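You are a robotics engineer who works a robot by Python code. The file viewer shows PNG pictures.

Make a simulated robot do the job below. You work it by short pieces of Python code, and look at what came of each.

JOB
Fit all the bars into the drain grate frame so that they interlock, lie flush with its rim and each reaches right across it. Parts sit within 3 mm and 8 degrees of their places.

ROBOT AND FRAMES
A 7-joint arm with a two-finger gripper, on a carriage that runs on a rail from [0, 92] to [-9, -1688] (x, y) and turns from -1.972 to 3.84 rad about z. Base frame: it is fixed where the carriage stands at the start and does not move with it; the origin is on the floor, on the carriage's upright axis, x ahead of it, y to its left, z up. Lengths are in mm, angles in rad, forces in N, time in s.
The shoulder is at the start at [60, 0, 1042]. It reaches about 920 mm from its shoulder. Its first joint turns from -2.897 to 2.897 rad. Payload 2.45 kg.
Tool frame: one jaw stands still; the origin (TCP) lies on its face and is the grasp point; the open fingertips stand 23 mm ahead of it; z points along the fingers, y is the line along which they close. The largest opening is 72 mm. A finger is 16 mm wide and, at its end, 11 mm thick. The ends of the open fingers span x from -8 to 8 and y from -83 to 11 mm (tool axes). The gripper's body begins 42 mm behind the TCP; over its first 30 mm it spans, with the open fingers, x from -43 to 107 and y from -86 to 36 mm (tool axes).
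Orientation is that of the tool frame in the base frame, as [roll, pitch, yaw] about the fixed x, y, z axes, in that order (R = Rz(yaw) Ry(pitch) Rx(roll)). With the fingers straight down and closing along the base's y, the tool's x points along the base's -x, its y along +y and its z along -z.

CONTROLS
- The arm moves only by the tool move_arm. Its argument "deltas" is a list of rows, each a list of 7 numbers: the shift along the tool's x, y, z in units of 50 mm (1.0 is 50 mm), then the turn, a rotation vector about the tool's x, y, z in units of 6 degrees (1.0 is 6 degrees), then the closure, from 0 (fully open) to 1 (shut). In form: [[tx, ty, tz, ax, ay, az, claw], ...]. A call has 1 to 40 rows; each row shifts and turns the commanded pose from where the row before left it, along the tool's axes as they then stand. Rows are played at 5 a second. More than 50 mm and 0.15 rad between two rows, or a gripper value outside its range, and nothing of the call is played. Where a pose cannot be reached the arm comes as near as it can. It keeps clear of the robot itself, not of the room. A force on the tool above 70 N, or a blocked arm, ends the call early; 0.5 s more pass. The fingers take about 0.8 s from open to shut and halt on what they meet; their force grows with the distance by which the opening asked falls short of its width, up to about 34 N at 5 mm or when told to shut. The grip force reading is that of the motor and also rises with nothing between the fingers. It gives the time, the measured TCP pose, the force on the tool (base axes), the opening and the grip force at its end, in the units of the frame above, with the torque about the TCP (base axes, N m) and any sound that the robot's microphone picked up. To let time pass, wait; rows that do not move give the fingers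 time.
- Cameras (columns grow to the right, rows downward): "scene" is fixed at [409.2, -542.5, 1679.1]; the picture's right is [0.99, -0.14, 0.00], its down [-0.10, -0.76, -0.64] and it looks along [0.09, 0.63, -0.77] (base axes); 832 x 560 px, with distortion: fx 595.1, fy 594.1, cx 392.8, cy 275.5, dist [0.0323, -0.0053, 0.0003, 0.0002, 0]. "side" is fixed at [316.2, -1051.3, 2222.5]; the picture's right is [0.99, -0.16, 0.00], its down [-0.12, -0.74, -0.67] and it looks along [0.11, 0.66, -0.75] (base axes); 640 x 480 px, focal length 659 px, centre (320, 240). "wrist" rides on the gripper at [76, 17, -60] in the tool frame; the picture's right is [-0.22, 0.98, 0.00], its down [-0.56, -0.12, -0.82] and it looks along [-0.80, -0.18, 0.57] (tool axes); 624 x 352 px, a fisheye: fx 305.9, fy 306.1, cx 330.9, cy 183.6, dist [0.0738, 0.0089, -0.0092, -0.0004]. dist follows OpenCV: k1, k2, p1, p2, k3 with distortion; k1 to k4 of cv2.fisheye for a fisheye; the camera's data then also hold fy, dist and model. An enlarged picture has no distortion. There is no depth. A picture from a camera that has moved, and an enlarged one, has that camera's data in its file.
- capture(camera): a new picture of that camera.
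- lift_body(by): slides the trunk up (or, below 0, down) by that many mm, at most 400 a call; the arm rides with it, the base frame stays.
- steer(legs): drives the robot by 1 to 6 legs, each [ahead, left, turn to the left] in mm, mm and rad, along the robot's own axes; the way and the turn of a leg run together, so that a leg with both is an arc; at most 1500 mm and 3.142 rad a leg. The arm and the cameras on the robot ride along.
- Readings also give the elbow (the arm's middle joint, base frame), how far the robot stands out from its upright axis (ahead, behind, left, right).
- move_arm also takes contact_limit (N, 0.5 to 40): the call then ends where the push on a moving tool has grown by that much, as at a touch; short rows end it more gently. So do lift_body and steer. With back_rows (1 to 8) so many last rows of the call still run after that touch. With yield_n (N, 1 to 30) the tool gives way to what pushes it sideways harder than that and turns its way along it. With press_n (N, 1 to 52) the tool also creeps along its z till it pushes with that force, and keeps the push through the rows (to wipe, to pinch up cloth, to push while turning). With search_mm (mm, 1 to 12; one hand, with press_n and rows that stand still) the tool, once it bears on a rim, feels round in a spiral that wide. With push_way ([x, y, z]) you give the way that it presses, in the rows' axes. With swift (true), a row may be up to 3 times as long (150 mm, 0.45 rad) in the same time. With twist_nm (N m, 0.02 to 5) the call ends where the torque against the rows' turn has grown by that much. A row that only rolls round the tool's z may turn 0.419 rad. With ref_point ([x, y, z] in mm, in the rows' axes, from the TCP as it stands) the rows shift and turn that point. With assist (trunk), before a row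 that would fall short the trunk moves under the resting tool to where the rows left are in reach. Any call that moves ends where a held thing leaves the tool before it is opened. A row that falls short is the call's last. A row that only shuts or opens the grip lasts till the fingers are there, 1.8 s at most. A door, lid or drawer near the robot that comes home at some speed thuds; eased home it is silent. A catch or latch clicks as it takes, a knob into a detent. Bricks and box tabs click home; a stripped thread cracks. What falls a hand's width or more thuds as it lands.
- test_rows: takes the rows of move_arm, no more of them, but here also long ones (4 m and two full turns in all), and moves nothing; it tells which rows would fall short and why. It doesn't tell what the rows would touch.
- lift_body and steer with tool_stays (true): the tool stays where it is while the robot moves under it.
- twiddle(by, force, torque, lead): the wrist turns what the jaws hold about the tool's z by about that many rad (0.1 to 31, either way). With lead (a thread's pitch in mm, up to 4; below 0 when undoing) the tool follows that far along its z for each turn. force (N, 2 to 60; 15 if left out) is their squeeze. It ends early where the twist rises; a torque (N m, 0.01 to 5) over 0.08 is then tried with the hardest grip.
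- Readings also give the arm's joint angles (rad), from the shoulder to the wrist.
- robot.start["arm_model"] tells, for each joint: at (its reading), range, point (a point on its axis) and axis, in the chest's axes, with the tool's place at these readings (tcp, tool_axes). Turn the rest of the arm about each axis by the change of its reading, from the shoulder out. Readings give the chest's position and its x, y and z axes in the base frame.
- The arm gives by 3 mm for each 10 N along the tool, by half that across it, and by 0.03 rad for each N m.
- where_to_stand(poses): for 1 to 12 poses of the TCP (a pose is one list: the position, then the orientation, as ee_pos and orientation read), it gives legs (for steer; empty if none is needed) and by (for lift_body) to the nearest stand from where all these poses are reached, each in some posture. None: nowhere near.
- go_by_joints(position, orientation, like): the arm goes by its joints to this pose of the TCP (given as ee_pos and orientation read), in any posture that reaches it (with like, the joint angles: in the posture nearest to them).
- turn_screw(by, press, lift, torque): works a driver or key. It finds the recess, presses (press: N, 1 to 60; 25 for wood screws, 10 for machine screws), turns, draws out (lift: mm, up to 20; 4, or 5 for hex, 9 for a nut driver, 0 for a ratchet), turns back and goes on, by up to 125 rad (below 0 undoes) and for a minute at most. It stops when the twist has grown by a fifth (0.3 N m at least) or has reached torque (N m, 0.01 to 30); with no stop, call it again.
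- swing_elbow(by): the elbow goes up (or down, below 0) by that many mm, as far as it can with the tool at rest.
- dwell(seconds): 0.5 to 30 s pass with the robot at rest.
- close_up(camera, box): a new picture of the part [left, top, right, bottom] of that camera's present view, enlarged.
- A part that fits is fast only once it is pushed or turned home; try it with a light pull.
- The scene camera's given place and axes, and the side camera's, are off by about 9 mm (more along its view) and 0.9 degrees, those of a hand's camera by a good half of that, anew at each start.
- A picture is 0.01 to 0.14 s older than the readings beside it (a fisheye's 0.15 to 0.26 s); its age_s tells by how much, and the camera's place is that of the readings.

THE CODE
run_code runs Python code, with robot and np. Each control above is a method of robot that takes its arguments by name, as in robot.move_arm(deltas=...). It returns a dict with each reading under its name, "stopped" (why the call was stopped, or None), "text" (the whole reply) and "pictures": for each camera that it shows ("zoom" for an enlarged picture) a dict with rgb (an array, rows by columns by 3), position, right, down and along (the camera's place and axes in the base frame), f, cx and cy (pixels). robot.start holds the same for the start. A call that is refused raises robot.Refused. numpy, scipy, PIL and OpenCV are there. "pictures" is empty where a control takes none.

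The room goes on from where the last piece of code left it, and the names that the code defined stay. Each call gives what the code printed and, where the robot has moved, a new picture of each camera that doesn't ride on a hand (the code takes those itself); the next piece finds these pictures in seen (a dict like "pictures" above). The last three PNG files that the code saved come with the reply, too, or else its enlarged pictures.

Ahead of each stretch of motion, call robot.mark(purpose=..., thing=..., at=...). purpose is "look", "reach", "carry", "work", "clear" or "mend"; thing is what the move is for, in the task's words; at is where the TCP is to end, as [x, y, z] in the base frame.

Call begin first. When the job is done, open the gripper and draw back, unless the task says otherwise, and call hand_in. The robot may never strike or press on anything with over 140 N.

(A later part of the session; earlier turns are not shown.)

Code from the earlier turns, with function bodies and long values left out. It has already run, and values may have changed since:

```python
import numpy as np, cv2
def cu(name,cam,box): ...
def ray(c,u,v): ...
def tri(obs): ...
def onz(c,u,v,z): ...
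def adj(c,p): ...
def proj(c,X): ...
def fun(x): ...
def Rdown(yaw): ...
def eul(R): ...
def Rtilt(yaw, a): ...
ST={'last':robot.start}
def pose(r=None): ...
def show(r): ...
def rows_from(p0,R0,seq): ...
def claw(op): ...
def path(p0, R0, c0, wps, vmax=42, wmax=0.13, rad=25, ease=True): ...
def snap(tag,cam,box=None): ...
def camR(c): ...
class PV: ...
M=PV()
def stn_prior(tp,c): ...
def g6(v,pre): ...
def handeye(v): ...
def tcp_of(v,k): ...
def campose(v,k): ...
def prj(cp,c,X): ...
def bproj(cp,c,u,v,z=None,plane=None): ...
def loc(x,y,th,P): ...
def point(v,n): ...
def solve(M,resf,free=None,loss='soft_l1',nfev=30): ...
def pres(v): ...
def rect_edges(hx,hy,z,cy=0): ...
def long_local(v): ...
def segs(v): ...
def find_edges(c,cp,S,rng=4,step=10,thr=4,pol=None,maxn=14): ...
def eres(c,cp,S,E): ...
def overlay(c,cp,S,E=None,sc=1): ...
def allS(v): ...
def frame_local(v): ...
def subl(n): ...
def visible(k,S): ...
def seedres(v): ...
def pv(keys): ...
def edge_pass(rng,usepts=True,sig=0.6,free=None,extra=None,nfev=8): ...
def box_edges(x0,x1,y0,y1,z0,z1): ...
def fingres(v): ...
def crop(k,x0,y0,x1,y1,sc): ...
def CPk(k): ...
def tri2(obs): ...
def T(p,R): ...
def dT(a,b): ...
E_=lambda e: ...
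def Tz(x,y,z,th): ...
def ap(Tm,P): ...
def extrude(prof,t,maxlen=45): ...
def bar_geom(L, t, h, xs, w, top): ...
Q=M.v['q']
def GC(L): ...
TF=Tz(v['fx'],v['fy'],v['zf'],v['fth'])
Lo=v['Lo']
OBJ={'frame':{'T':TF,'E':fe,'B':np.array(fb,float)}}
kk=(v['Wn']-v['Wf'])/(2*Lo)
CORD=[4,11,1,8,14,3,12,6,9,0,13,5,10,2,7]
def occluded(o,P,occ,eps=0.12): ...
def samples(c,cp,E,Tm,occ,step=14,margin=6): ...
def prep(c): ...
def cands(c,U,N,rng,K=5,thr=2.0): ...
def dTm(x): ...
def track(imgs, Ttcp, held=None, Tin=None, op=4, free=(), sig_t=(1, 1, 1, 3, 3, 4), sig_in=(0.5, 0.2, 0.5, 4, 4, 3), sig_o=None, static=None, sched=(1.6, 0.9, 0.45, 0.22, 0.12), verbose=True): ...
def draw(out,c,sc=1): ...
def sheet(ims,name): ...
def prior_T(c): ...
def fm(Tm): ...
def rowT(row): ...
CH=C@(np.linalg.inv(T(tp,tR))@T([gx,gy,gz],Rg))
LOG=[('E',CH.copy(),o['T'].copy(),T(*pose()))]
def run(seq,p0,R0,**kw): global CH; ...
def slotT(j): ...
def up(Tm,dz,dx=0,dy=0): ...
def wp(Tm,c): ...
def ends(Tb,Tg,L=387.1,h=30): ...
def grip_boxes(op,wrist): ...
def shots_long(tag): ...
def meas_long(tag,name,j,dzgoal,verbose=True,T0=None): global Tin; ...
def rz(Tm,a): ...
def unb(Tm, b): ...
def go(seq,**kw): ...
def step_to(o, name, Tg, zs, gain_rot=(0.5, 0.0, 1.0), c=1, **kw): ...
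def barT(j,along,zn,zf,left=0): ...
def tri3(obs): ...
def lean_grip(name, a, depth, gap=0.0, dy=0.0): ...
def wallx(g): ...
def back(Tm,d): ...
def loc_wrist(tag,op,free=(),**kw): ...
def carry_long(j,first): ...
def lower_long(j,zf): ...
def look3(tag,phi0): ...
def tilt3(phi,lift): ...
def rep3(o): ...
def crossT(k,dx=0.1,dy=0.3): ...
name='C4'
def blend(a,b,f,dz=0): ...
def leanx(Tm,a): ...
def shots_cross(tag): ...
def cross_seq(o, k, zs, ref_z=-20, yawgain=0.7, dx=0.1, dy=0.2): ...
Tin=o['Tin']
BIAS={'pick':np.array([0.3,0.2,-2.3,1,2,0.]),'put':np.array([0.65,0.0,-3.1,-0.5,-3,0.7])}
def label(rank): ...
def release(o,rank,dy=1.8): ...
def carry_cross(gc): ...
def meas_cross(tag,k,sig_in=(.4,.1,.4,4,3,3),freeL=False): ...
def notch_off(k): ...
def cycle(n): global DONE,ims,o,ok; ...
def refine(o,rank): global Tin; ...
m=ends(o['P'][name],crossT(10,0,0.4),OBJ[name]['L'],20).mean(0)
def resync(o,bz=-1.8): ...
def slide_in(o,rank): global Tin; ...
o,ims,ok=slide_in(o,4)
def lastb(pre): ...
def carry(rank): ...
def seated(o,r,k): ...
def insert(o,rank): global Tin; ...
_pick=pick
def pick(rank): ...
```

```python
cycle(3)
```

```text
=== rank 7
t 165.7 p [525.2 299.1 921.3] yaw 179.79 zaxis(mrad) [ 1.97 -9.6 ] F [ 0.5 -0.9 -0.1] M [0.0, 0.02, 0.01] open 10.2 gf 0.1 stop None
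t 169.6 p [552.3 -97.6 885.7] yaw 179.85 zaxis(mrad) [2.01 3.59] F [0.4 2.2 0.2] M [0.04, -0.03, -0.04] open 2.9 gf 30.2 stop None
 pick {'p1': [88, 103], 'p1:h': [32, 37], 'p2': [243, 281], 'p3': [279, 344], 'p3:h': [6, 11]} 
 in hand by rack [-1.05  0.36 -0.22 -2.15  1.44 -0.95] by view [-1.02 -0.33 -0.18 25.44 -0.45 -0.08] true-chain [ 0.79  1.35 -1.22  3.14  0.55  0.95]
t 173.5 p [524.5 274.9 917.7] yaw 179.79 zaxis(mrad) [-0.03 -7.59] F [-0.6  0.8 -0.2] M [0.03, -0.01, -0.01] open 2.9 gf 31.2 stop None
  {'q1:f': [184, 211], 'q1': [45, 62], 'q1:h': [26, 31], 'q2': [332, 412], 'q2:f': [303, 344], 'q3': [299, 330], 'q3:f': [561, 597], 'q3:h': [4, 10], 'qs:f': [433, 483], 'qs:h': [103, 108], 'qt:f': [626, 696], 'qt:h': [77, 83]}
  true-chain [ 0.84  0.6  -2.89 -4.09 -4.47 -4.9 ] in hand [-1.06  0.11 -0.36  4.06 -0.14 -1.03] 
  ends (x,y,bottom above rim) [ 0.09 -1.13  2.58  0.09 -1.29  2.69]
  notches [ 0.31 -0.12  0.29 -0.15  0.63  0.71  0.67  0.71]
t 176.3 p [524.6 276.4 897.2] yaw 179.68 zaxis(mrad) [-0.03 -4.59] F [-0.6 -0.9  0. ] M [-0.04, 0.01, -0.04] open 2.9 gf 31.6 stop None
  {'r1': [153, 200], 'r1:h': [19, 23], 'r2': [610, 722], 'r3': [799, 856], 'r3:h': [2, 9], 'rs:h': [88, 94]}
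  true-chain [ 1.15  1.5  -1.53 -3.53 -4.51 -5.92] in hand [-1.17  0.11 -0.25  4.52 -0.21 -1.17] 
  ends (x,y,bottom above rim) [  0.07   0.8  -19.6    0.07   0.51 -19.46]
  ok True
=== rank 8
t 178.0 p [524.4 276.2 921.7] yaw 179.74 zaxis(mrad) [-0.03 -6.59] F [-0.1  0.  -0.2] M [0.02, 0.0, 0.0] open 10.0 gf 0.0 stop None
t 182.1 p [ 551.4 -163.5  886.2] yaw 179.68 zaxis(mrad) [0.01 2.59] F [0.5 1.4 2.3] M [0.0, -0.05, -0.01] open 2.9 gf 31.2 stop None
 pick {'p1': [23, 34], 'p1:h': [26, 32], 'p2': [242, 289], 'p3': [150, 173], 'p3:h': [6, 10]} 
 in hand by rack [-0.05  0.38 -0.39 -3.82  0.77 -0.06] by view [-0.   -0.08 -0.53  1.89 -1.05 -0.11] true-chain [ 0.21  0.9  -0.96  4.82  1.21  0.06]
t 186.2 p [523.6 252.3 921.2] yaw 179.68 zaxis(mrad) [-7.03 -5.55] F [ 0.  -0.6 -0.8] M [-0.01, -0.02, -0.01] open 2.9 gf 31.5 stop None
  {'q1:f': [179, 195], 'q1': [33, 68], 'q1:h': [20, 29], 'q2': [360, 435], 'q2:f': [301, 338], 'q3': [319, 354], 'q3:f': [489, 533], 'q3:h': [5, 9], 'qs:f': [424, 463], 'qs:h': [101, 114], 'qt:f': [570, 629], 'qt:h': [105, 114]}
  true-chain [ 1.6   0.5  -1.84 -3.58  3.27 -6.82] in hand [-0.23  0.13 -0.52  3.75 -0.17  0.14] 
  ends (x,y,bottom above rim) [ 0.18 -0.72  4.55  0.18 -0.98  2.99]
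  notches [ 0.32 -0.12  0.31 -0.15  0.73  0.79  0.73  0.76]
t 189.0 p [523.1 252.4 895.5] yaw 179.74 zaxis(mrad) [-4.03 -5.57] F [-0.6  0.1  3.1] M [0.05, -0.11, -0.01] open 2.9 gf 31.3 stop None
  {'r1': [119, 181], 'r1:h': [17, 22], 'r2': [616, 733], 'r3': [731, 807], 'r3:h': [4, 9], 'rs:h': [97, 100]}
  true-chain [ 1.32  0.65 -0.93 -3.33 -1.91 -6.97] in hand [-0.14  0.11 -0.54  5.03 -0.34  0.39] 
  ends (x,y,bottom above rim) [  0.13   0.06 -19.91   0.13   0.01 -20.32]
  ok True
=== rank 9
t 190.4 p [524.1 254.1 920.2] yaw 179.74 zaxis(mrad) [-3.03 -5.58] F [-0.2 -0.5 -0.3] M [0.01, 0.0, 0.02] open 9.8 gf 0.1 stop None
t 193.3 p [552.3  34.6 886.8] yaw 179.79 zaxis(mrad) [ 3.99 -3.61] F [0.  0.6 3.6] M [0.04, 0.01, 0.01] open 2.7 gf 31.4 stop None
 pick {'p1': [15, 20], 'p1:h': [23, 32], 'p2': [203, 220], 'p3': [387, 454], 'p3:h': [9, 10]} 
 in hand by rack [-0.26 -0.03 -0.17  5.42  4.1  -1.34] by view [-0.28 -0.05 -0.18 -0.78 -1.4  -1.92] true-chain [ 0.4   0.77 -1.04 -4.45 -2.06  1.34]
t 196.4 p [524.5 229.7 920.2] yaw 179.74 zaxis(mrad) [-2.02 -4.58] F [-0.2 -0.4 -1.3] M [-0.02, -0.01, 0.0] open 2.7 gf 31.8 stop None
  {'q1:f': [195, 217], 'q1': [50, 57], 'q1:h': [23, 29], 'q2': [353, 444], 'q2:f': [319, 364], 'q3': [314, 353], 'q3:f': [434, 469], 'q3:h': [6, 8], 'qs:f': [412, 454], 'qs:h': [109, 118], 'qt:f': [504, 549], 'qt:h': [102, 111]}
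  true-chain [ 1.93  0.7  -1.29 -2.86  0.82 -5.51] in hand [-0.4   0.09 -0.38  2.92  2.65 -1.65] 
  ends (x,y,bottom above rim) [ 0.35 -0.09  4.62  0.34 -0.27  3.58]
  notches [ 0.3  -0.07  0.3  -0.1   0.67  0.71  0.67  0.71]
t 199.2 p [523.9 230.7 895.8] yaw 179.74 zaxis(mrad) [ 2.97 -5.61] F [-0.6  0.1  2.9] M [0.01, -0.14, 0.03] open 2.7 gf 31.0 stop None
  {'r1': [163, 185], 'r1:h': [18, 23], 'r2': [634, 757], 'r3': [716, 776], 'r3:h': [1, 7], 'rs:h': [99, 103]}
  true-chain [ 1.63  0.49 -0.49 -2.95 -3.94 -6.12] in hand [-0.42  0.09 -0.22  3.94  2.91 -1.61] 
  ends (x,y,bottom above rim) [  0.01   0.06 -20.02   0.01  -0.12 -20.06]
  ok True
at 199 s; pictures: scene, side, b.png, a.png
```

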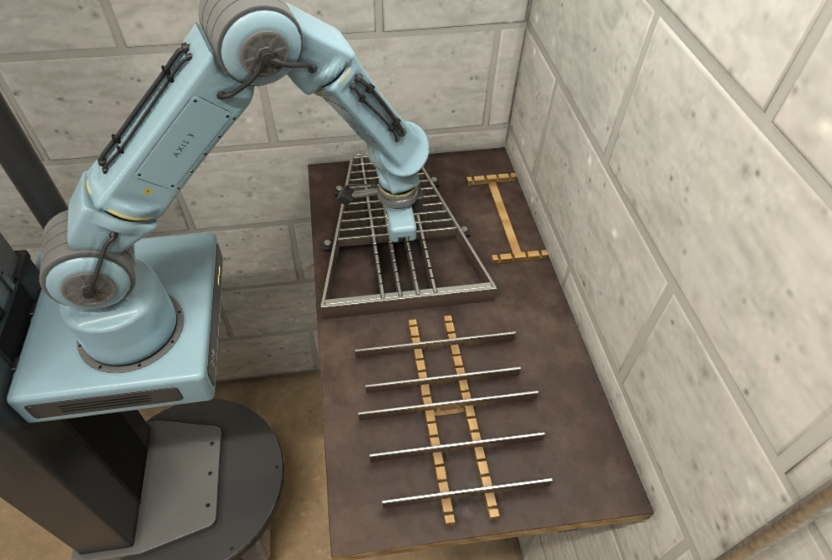

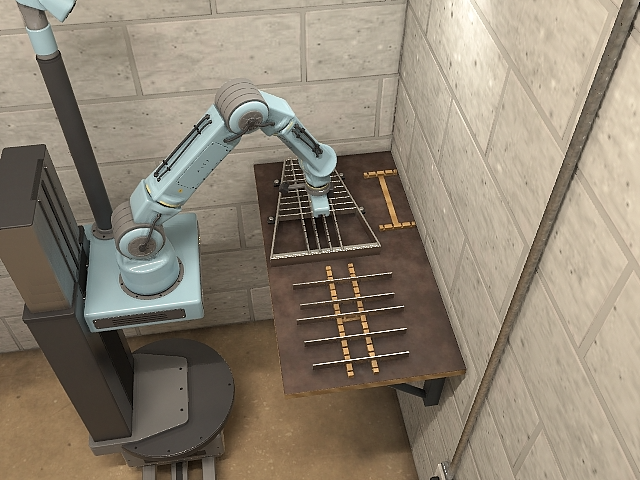

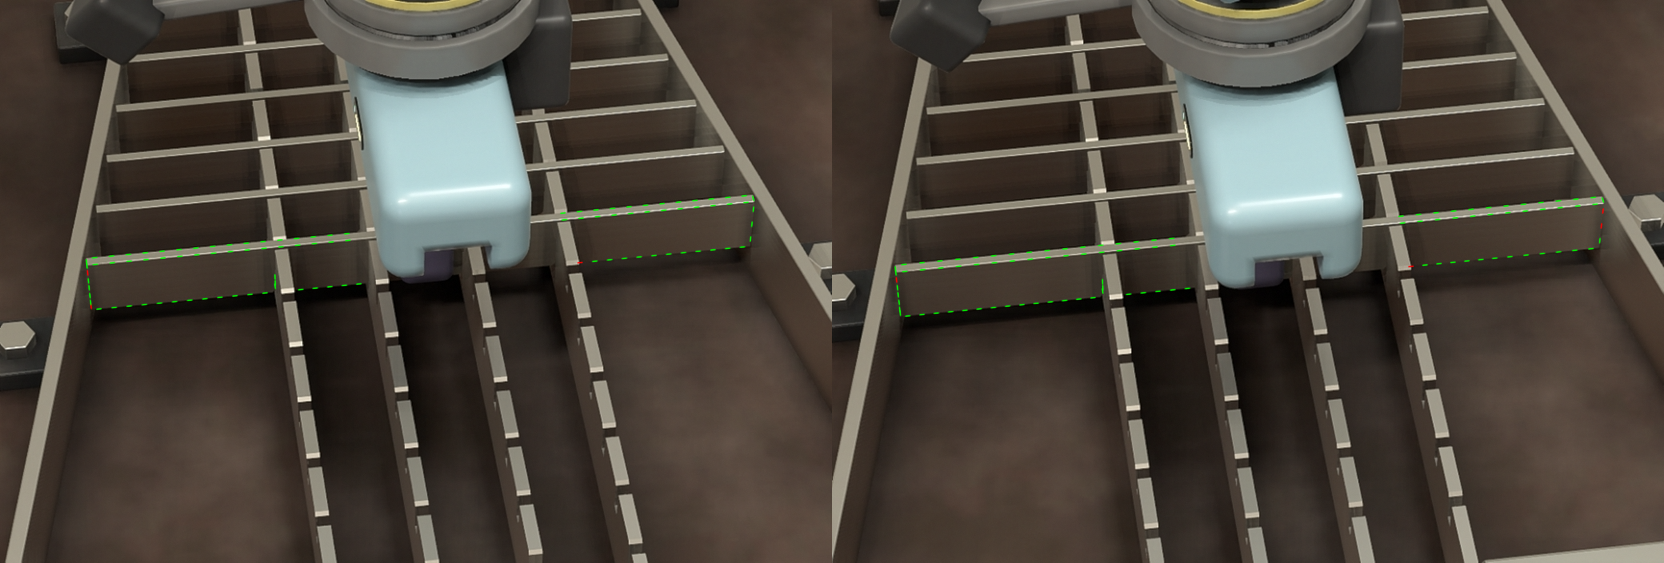

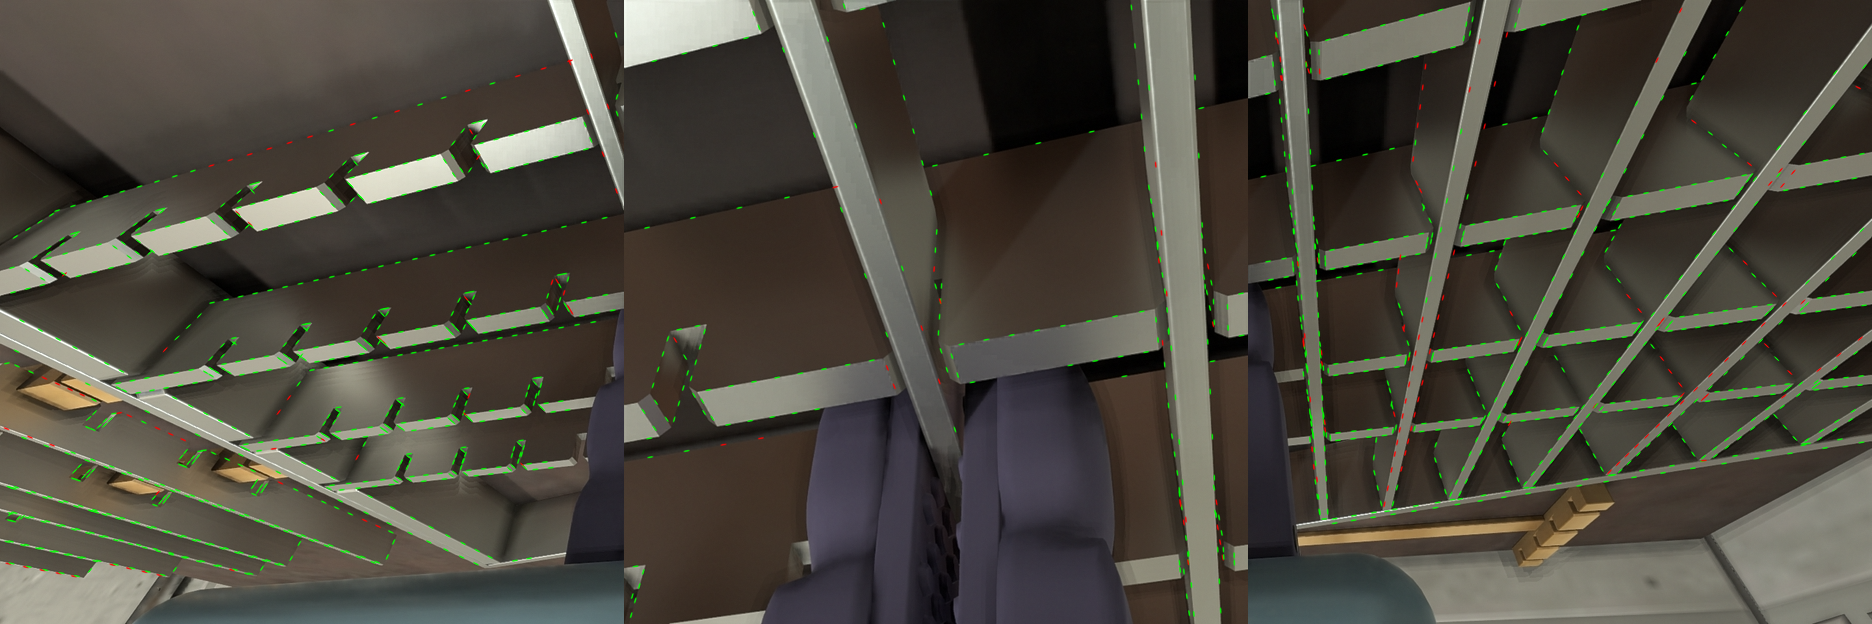

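```python
cycle(3)
```

```text
=== rank 10
t 200.7 p [522.6 230.4 919.2] yaw 179.74 zaxis(mrad) [ 2.97 -5.61] F [-0.5  0.1  0.6] M [-0.05, -0.01, -0.01] open 10.0 gf 0.0 stop None
t 205.1 p [ 550.6 -252.2  887.3] yaw 179.74 zaxis(mrad) [ 2.97 -5.61] F [0.3 0.  2. ] M [-0.01, -0.02, 0.0] open 2.6 gf 31.2 stop None
 pick {'p1:h': [28, 33], 'p2': [202, 230], 'p3:h': [4, 8]} 
 in hand by rack [ 0.76  0.12 -1.22  6.25  2.1  -1.86] by view [ 0.38  0.06 -1.08 -1.05 -0.55  0.25] true-chain [-0.51  0.48  0.08 -5.27 -0.06  1.85]
t 209.4 p [522.  205.5 920. ] yaw 179.74 zaxis(mrad) [ 2.97 -5.61] F [-0.2  0.4 -1.6] M [-0.02, 0.0, 0.0] open 2.6 gf 31.4 stop None
  {'q1:f': [198, 215], 'q1': [51, 55], 'q1:h': [23, 31], 'q2': [357, 448], 'q2:f': [333, 380], 'q3': [312, 349], 'q3:f': [360, 384], 'q3:h': [4, 7], 'qs:f': [407, 452], 'qs:h': [123, 129], 'qt:f': [418, 462], 'qt:h': [114, 118]}
  true-chain [ 1.24 -0.09 -2.85 -2.52 -1.99 -4.94] in hand [ 0.62  0.   -1.48  5.99  0.48 -1.49] 
  ends (x,y,bottom above rim) [-0.53 -0.78  1.6  -0.53 -0.78  1.86]
  notches [ 0.33 -0.08  0.3  -0.11  0.64  0.68  0.65  0.69]
t 212.0 p [521.4 207.8 896.6] yaw 179.74 zaxis(mrad) [ 2.97 -5.61] F [-0.1 -1.1 -1.2] M [-0.04, -0.02, -0.01] open 2.6 gf 31.3 stop None
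  {'r1': [180, 207], 'r1:h': [17, 23], 'r2': [635, 764], 'r3': [650, 740], 'r3:h': [2, 7], 'rs:h': [107, 115]}
  true-chain [ 1.41  0.38 -2.01 -2.71 -2.42 -5.21] in hand [ 0.27  0.03 -1.24  5.48 -0.53 -2.34] 
  ends (x,y,bottom above rim) [ -0.3    0.53 -20.22  -0.3    0.27 -19.63]
  ok True
=== rank 11
t 213.5 p [522.4 209.4 924.5] yaw 179.74 zaxis(mrad) [ 2.97 -5.61] F [ 0.   0.2 -0.8] M [-0.02, 0.0, -0.01] open 10.2 gf 0.0 stop None
t 216.9 p [548.6 -75.  885.6] yaw 179.45 zaxis(mrad) [ 1.98 -1.61] F [-0.7  2.6  1.4] M [0.06, -0.01, 0.02] open 2.9 gf 29.1 stop None
 pick {'p1': [20, 20], 'p1:h': [27, 34], 'p2': [104, 118], 'p3': [170, 206], 'p3:h': [5, 10]} 
 in hand by rack [ 1.57  0.19  1.03  3.49 -1.03  6.32] by view [ 1.83 -0.26  0.66  4.83 -0.28  4.98] true-chain [-1.59  0.2  -1.68 -2.48  3.04 -6.33]
t 220.2 p [520.6 184.2 919.6] yaw 179.85 zaxis(mrad) [-1.01 -2.59] F [-0.8  0.6 -1.7] M [0.02, 0.02, -0.02] open 2.9 gf 31.3 stop None
  {'q1:f': [187, 207], 'q1': [63, 72], 'q1:h': [18, 31], 'q2': [373, 471], 'q2:f': [333, 379], 'q3': [290, 324], 'q3:f': [276, 292], 'q3:h': [4, 9], 'qs:f': [351, 392], 'qs:h': [127, 136], 'qt:f': [352, 382], 'qt:h': [116, 121]}
  true-chain [ 0.72  1.03 -1.47 -1.5  -1.14 -5.5 ] in hand [ 1.41  0.04  0.72  3.64 -2.75 -0.19] 
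  ends (x,y,bottom above rim) [-0.88  0.51  3.86 -0.88  0.64  4.55]
  notches [ 0.35 -0.06  0.33 -0.09  0.6   0.65  0.62  0.66]
t 223.0 p [521.4 184.2 894.6] yaw 179.85 zaxis(mrad) [-1.01 -2.59] F [-0.1 -0.2  0.5] M [-0.01, 0.04, -0.01] open 2.9 gf 31.3 stop None
  {'r1': [172, 194], 'r1:h': [24, 27], 'r2': [656, 772], 'r3': [536, 599], 'r3:h': [4, 9], 'rs:h': [114, 122]}
  true-chain [ 0.86  0.41 -0.77 -1.51 -1.99 -5.42] in hand [ 1.53  0.08  0.93  3.34 -1.21 -1.61] 
  ends (x,y,bottom above rim) [  0.07   0.02 -20.36   0.07  -0.26 -19.83]
  ok True
=== rank 12
t 224.7 p [521.5 183.9 919.4] yaw 179.85 zaxis(mrad) [-1.01 -2.59] F [ 0.1  0.5 -0.4] M [-0.02, 0.02, -0.01] open 9.9 gf 0.1 stop None
t 228.4 p [ 551.5 -184.5  886.9] yaw 179.22 zaxis(mrad) [-0.05 -3.59] F [ 0.  -0.7  0.3] M [-0.01, -0.01, -0.01] open 2.7 gf 31.1 stop None
 pick {'p1:h': [21, 31], 'p2': [109, 142], 'p3:h': [7, 12]} 
 in hand by rack [-0.38 -0.4  -0.81  5.21 -0.81  7.14] by view [-0.28 -0.15 -0.82 -4.57 -0.35  5.29] true-chain [-0.25  0.66 -0.27 -4.2   2.84 -7.15]
t 232.1 p [522.6 160.8 920.6] yaw 179.79 zaxis(mrad) [ 0.98 -4.6 ] F [ 0.   0.5 -0.6] M [-0.02, -0.01, -0.02] open 2.7 gf 30.7 stop None
  {'q1': [53, 60], 'q1:f': [194, 218], 'q1:h': [21, 29], 'q2': [398, 476], 'q2:f': [327, 379], 'q3': [220, 261], 'q3:f': [186, 202], 'q3:h': [5, 8], 'qs:f': [261, 281], 'qs:h': [128, 135], 'qt:f': [257, 281], 'qt:h': [118, 121]}
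  true-chain [ 0.57 -0.67 -0.93 -1.38 -1.74 -5.61] in hand [-0.28  0.03 -0.97  4.68 -1.34 -0.07] 
  ends (x,y,bottom above rim) [-0.34 -1.45  3.73 -0.34 -1.28  4.23]
  notches [ 0.34 -0.1   0.31 -0.12  0.56  0.58  0.57  0.63]
t 234.9 p [523.9 161.5 897.3] yaw 179.79 zaxis(mrad) [ 0.98 -4.6 ] F [0.3 0.1 3.5] M [0.03, 0.02, 0.01] open 2.7 gf 31.3 stop None
  {'r1': [120, 198], 'r1:h': [16, 19], 'r2': [601, 788], 'r3': [382, 485], 'r3:h': [4, 8], 'rs:h': [117, 120]}
  true-chain [ 1.24  0.28 -0.18 -1.38 -1.72 -4.83] in hand [-0.39  0.06 -0.79  3.6  -0.74 -1.12] 
  ends (x,y,bottom above rim) [  0.44   0.58 -20.25   0.44   0.56 -19.89]
  ok True
at 235 s; pictures: scene, side, b.png, a.png
```

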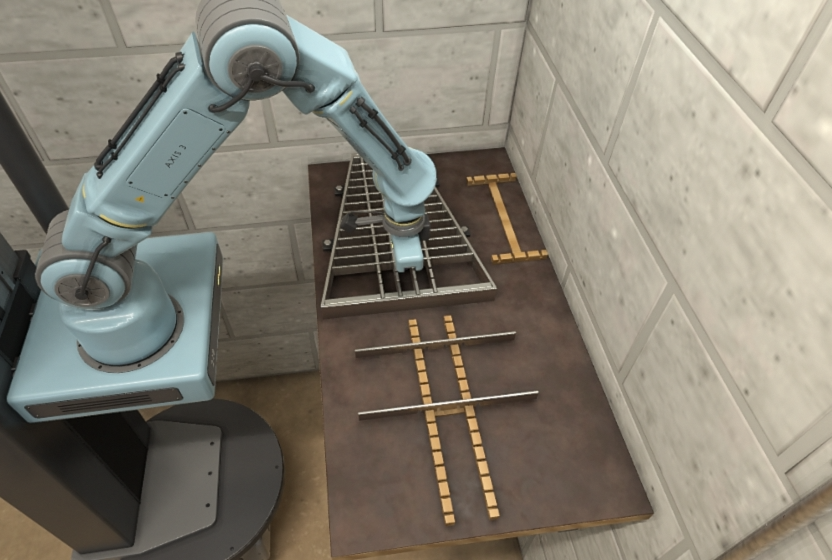

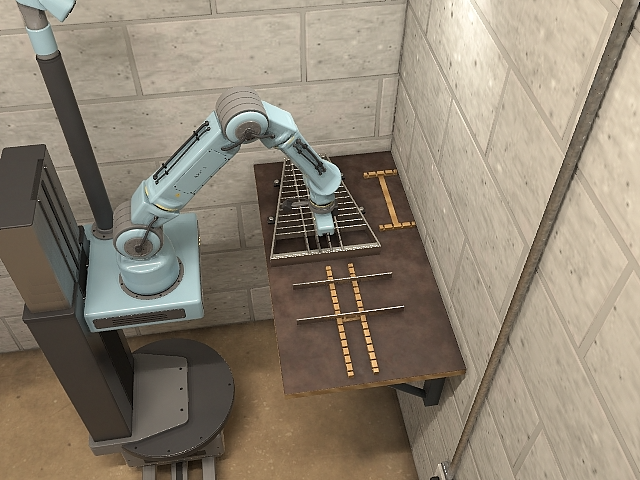

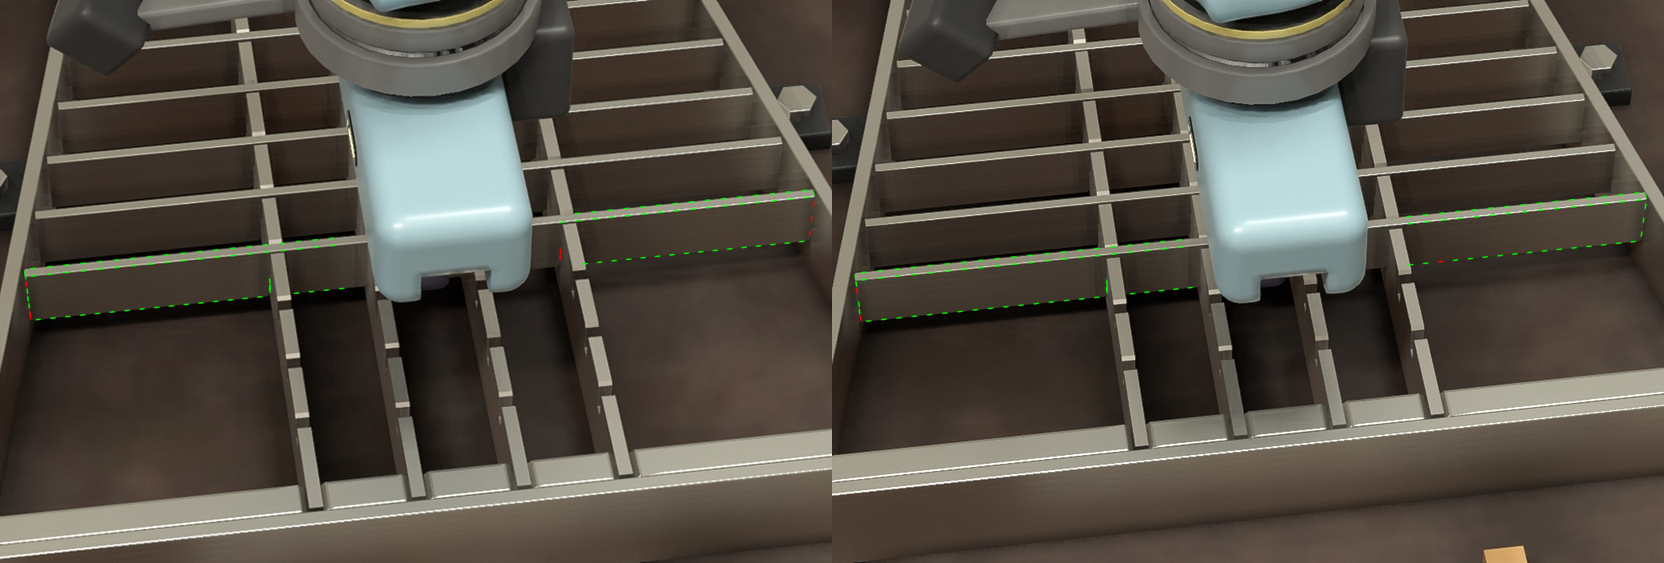

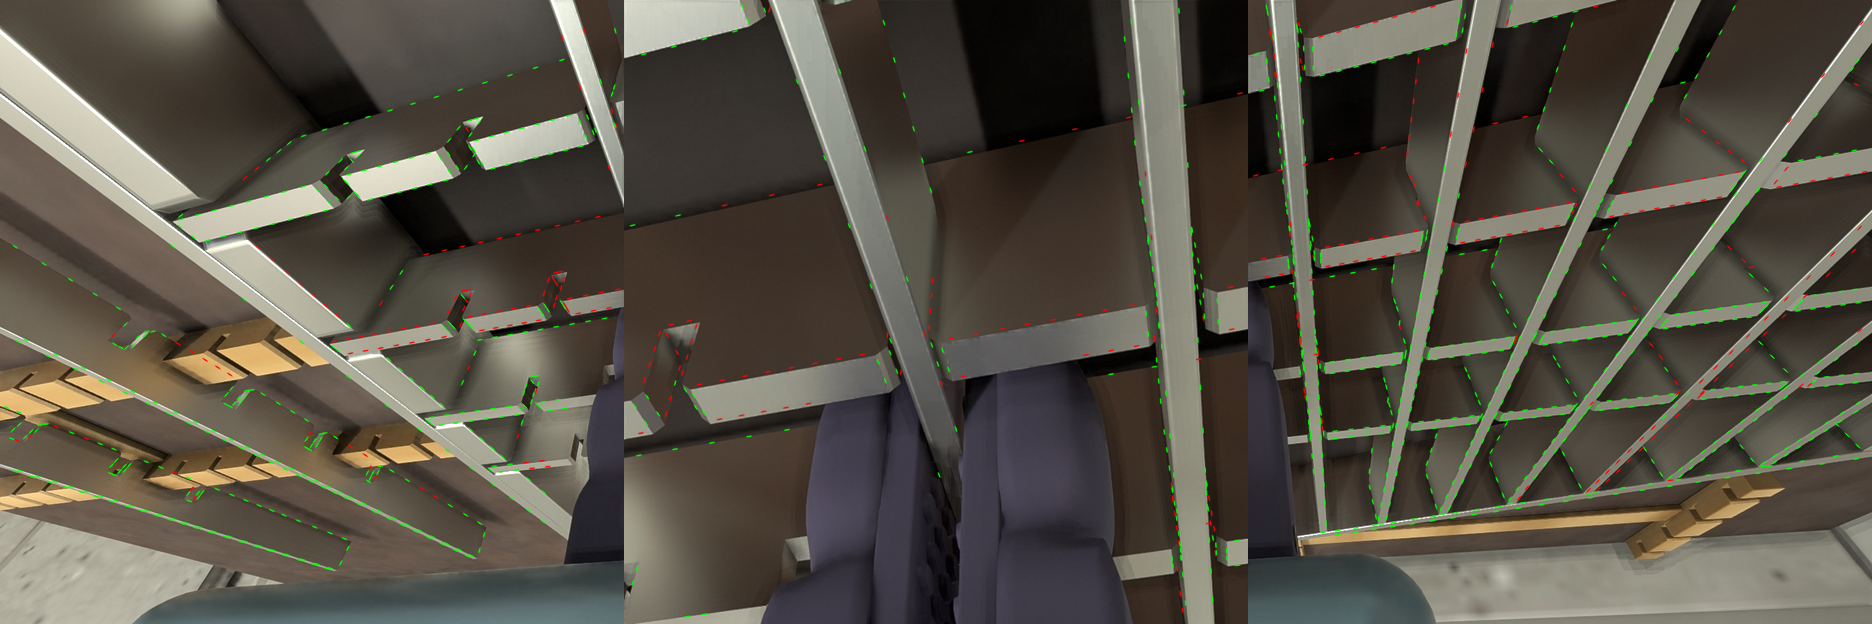

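```python
cycle(2)
```

```text
=== rank 13
t 236.8 p [523.6 161.8 920.2] yaw 179.79 zaxis(mrad) [-0.02 -6.59] F [-0.3 -0.9 -0.3] M [-0.02, 0.01, -0.03] open 9.9 gf 0.1 stop None
t 239.5 p [553.3  -9.3 885.1] yaw 179.34 zaxis(mrad) [ 0.96 -3.6 ] F [-0.6 -0.3  3. ] M [-0.01, -0.06, 0.0] open 3.0 gf 30.9 stop None
 pick {'p1:h': [23, 32], 'p2': [81, 88], 'p3': [102, 125], 'p3:h': [4, 12]} 
 in hand by rack [-1.2  -0.35  0.83  4.43  1.11  6.03] by view [-1.34 -0.17  0.66  4.07 -1.07  4.35] true-chain [ 0.7   0.76 -1.58 -3.43  0.92 -6.04]
t 242.4 p [524.4 138.6 918.6] yaw 179.74 zaxis(mrad) [ 1.98 -3.6 ] F [-0.2 -0.2 -1.4] M [0.0, 0.01, -0.02] open 3.0 gf 31.0 stop None
  {'q1': [62, 77], 'q1:f': [150, 160], 'q1:h': [27, 33], 'q2': [434, 502], 'q2:f': [319, 355], 'q3': [109, 135], 'q3:f': [111, 117], 'q3:h': [8, 12], 'qs:f': [162, 173], 'qs:h': [123, 125], 'qt:f': [172, 185], 'qt:h': [115, 115]}
  true-chain [ 0.99  0.66 -1.33 -0.79 -1.48 -6.43] in hand [-1.35  0.02  0.57  4.4  -1.18 -0.41] 
  ends (x,y,bottom above rim) [-0.25  0.04  3.73 -0.25 -0.06  4.08]
  notches [0.33 0.24 0.31 0.23 0.49 0.54 0.56 0.6 ]
t 245.2 p [523.7 138.2 895.2] yaw 179.74 zaxis(mrad) [ 0.98 -3.6 ] F [0.1 0.2 1.8] M [-0.02, 0.02, 0.01] open 3.0 gf 31.8 stop None
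  {'r1': [148, 166], 'r1:h': [20, 25], 'r2': [658, 771], 'r3': [210, 259], 'r3:h': [6, 10], 'rs:h': [114, 116]}
  true-chain [ 0.8   0.26 -0.5  -0.84 -1.17 -6.27] in hand [-1.44  0.04  0.75  2.97 -2.35 -1.19] 
  ends (x,y,bottom above rim) [ -0.22  -0.13 -20.28  -0.22  -0.32 -19.71]
  ok True
=== rank 14
t 246.7 p [523.4 137.6 919.8] yaw 179.74 zaxis(mrad) [ 0.98 -3.6 ] F [ 0.  -0.5  0. ] M [-0.01, -0.07, -0.01] open 10.1 gf 0.1 stop None
t 249.7 p [ 551.6 -118.4  886.2] yaw 179.85 zaxis(mrad) [ 0.99 -3.6 ] F [0.9 0.8 3. ] M [0.01, 0.1, -0.06] open 2.7 gf 31.1 stop None
 pick {'p1:h': [24, 34], 'p2': [1, 1], 'p3:h': [4, 9]} 
 in hand by rack [-1.52 -0.77 -0.24  2.64 -0.15 -2.91] by view [ 0.15 -0.15 -1.11  3.96 -1.23 -1.  ] true-chain [ 1.5   1.2  -0.84 -1.64  2.17  2.91]
t 253.0 p [523.3 114.2 920.4] yaw 179.85 zaxis(mrad) [ 0.99 -3.6 ] F [-0.1 -0.5 -0.6] M [-0.04, 0.0, 0.0] open 2.7 gf 31.2 stop None
  {'q1': [55, 76], 'q1:f': [120, 136], 'q1:h': [24, 32], 'q2': [422, 493], 'q2:f': [309, 357], 'q3': [11, 22], 'q3:f': [33, 34], 'q3:h': [7, 9], 'qs:f': [60, 64], 'qs:h': [131, 134], 'qt:f': [82, 88], 'qt:h': [116, 118]}
  true-chain [ 0.25 -0.68 -1.17  0.01 -0.29 -5.75] in hand [-0.17  0.02 -0.88  5.01 -1.13 -0.05] 
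  ends (x,y,bottom above rim) [ 0.65 -1.67  3.3   0.65 -1.39  3.3 ]
  notches [0.32 0.21 0.27 0.23 0.47 0.49 0.52 0.54]
t 255.8 p [521.9 115.  896.7] yaw 179.85 zaxis(mrad) [ 0.99 -3.6 ] F [0.4 0.2 3.5] M [0.0, 0.03, 0.02] open 2.7 gf 31.3 stop None
  {'r1': [125, 157], 'r1:h': [19, 24], 'r2': [671, 795], 'r3': [46, 63], 'r3:h': [7, 9], 'rs:h': [120, 125]}
  true-chain [ 0.2  -0.42 -0.38  0.16 -0.58 -4.93] in hand [-0.24  0.07 -0.67  3.11 -1.31 -0.46] 
  ends (x,y,bottom above rim) [ -0.14  -0.34 -20.06  -0.14  -0.15 -19.92]
  ok True
at 256 s; pictures: scene, side, b.png, a.png
```

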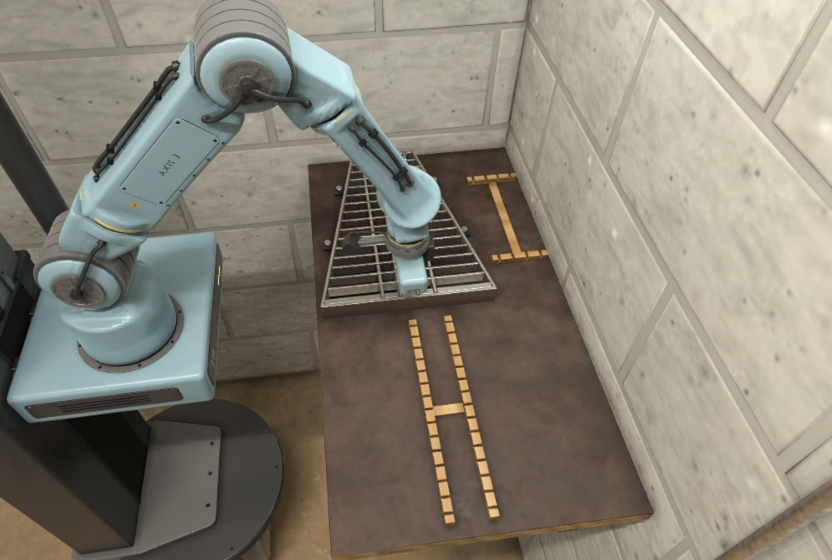

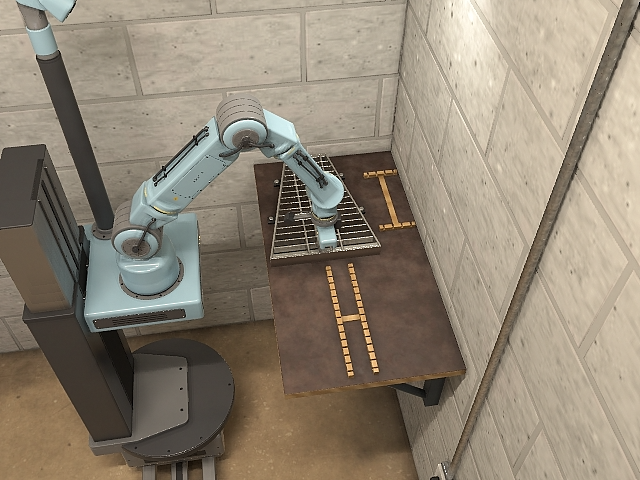

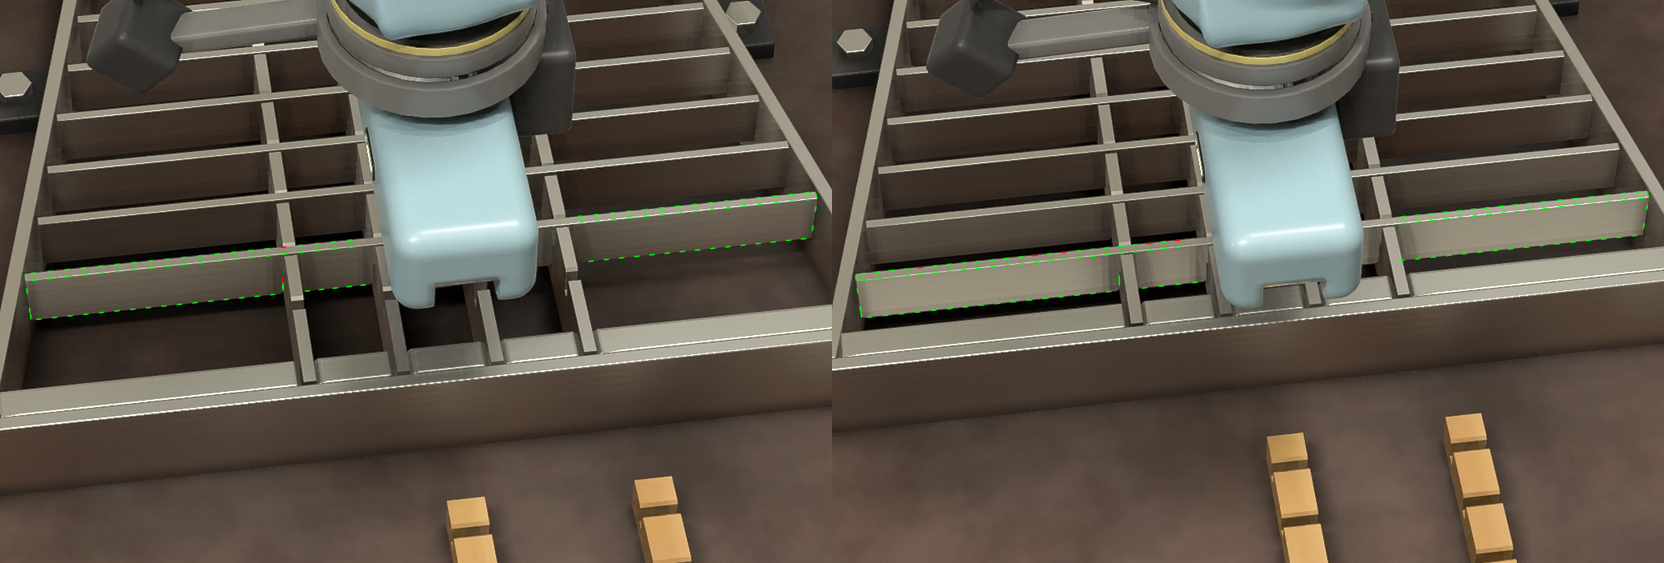

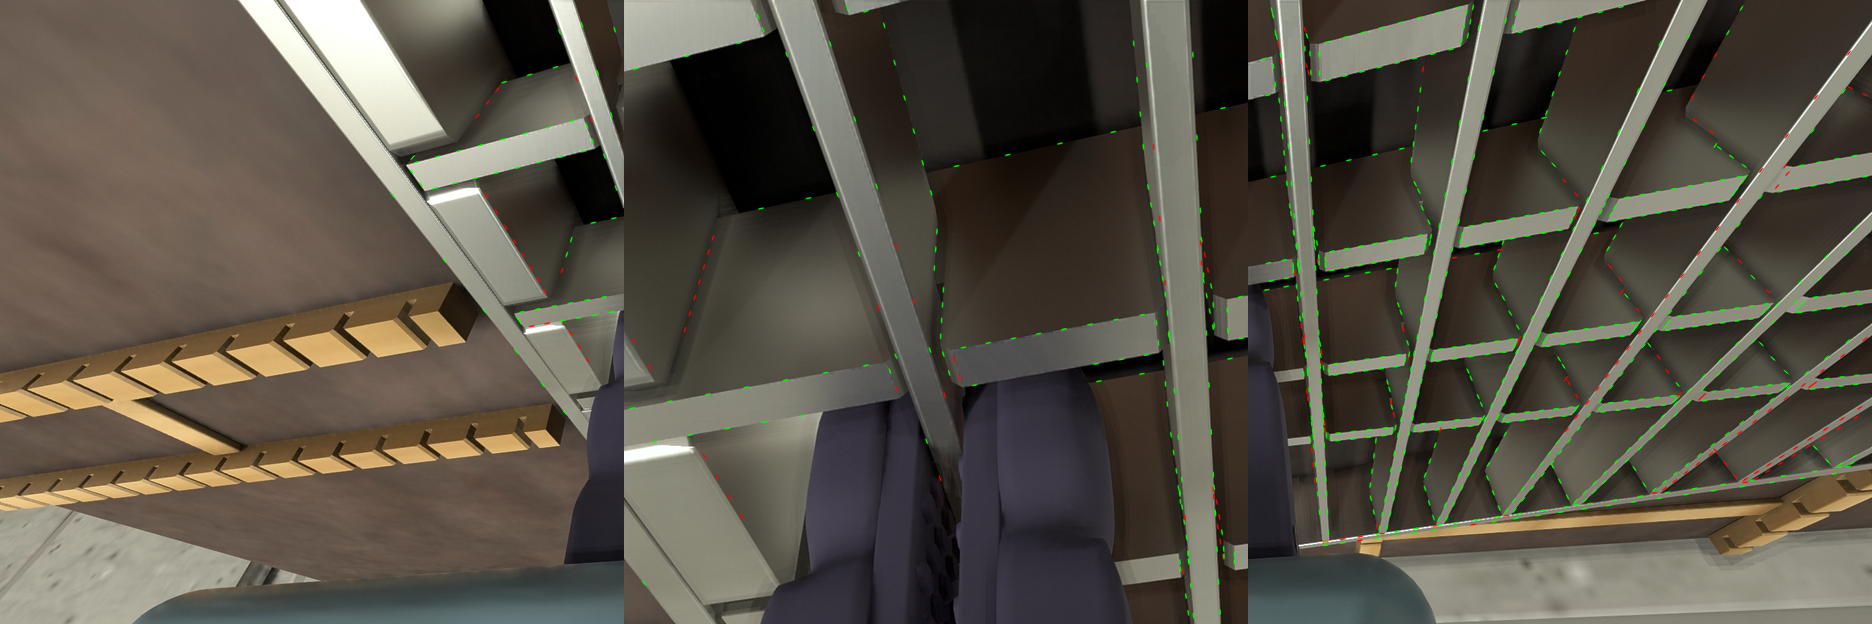

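```python
OBJ[name]['T']=o['P'][name].copy()
robot.mark(purpose='clear',thing='finished drain grate',at=[350,-70,1070])
C0=CH.copy()
seq=[wp(C0,claw(8.5)),wp(up(C0,3,dy=1.8),claw(8.5)),wp(up(C0,13,dy=1.8),claw(8.5)),wp(up(C0,30,dy=1),claw(8.5))]
end=C0.copy(); end[:3,3]=[350,-70,1070]
seq+=path(*seq[-1],[wp(up(C0,62,dx=-12,dy=-12),claw(20)),wp(end,0)],vmax=40)+[wp(end,0)]*3
r=go(seq)
imgs=[snap('z1','scene',[325,140,475,240]),snap('z2','scene',[310,215,505,320]),snap('z3','side',[262,148,392,265])]
allb=[n for n in OBJ if n[0] in 'LC']
oz=track(imgs,T(*pose()),op=72,free=tuple(allb),sig_t=(1e-3,)*6,sig_o=(.5,.3,.6,10,3,3),sched=(.8,.5,.3,.15),verbose=False); print(oz['q'])
for j in range(4): print('long',j,(ap(np.linalg.inv(slotT(j))@oz['P'][f'L{j}'],np.array([[-193.5,0,0],[193.5,0,0.]]))-[[-193.5,0,0],[193.5,0,0.]]).ravel())
for rank,i in enumerate(CORD):
    L=OBJ[f'C{i}']['L']; P=np.array([[-L/2,0,0],[L/2,0,0.]]); k=14-rank
    half=M.v['Wn']-kk*((k-7)*Q+1.5+Lo)-4.84
    print('cross',rank,round(L),'gap each side %.1f'%(half-L/2),(ap(np.linalg.inv(TF@Tz(0,(k-7)*Q,0,0))@oz['P'][f'C{i}'],P)-P).ravel())
sheet([imgs[0]['rgb'],imgs[1]['rgb']],'a.png'); sheet([draw(oz,imgs[0]),draw(oz,imgs[1])],'b.png'); sheet([snap('z4','wrist',[400,0,624,200])['rgb'],imgs[2]['rgb']],'c.png')
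```

```text
t 259.8 p [ 351.2  -68.2 1070.5] yaw -179.85 zaxis(mrad) [ 2.02 -7.59] F [0.  0.1 0. ] M [0.0, 0.01, 0.02] open 72.0 gf 0.1 stop None
{'z1:f': [1297, 1355], 'z2:f': [1334, 1420], 'z3:f': [1246, 1298]}
long 0 [ 0.41 -0.37  0.23  0.41 -0.19  0.17]
long 1 [ 0.41 -0.36  0.23  0.41 -0.03  0.2 ]
long 2 [ 0.41 -0.33  0.2   0.41 -0.2   0.25]
long 3 [ 0.48 -0.29  0.18  0.48 -0.02  0.25]
cross 0 132 gap each side 1.1 [0.02 0.29 0.06 0.02 0.42 0.23]
cross 1 142 gap each side 1.1 [ 0.04  0.48 -0.11  0.04  0.66  0.15]
cross 2 152 gap each side 1.1 [-0.02  0.39 -0.11 -0.03 -0.07  0.36]
cross 3 162 gap each side 1.1 [ 0.07  0.86 -0.15  0.07  0.58  0.24]
cross 4 172 gap each side 1.1 [ 0.16  0.94 -0.37  0.15  0.52  0.09]
cross 5 182 gap each side 1.1 [ 0.11  0.58 -0.35  0.11  0.11  0.27]
cross 6 192 gap each side 1.1 [ 0.29  0.54 -0.34  0.29  0.17  0.16]
cross 7 202 gap each side 1.1 [ 0.21  0.85 -0.25  0.21  0.58  0.19]
cross 8 212 gap each side 1.1 [ 0.32  0.15 -0.01  0.32  0.29  0.01]
cross 9 222 gap each side 1.1 [ 0.19  0.21 -0.07  0.19  0.17  0.15]
cross 10 232 gap each side 1.1 [-0.05  0.68 -0.27 -0.05  0.43  0.48]
cross 11 242 gap each side 1.1 [ 0.03  0.17 -0.16  0.03 -0.11  0.4 ]
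cross 12 252 gap each side 1.1 [ 0.54  0.86 -0.03  0.54  0.83  0.3 ]
cross 13 262 gap each side 1.1 [-0.19  0.16  0.   -0.19 -0.07  0.48]
cross 14 272 gap each side 1.1 [-0.   -0.11  0.26 -0.    0.06  0.36]
at 260 s; pictures: scene, side, a.png, b.png, c.png
```

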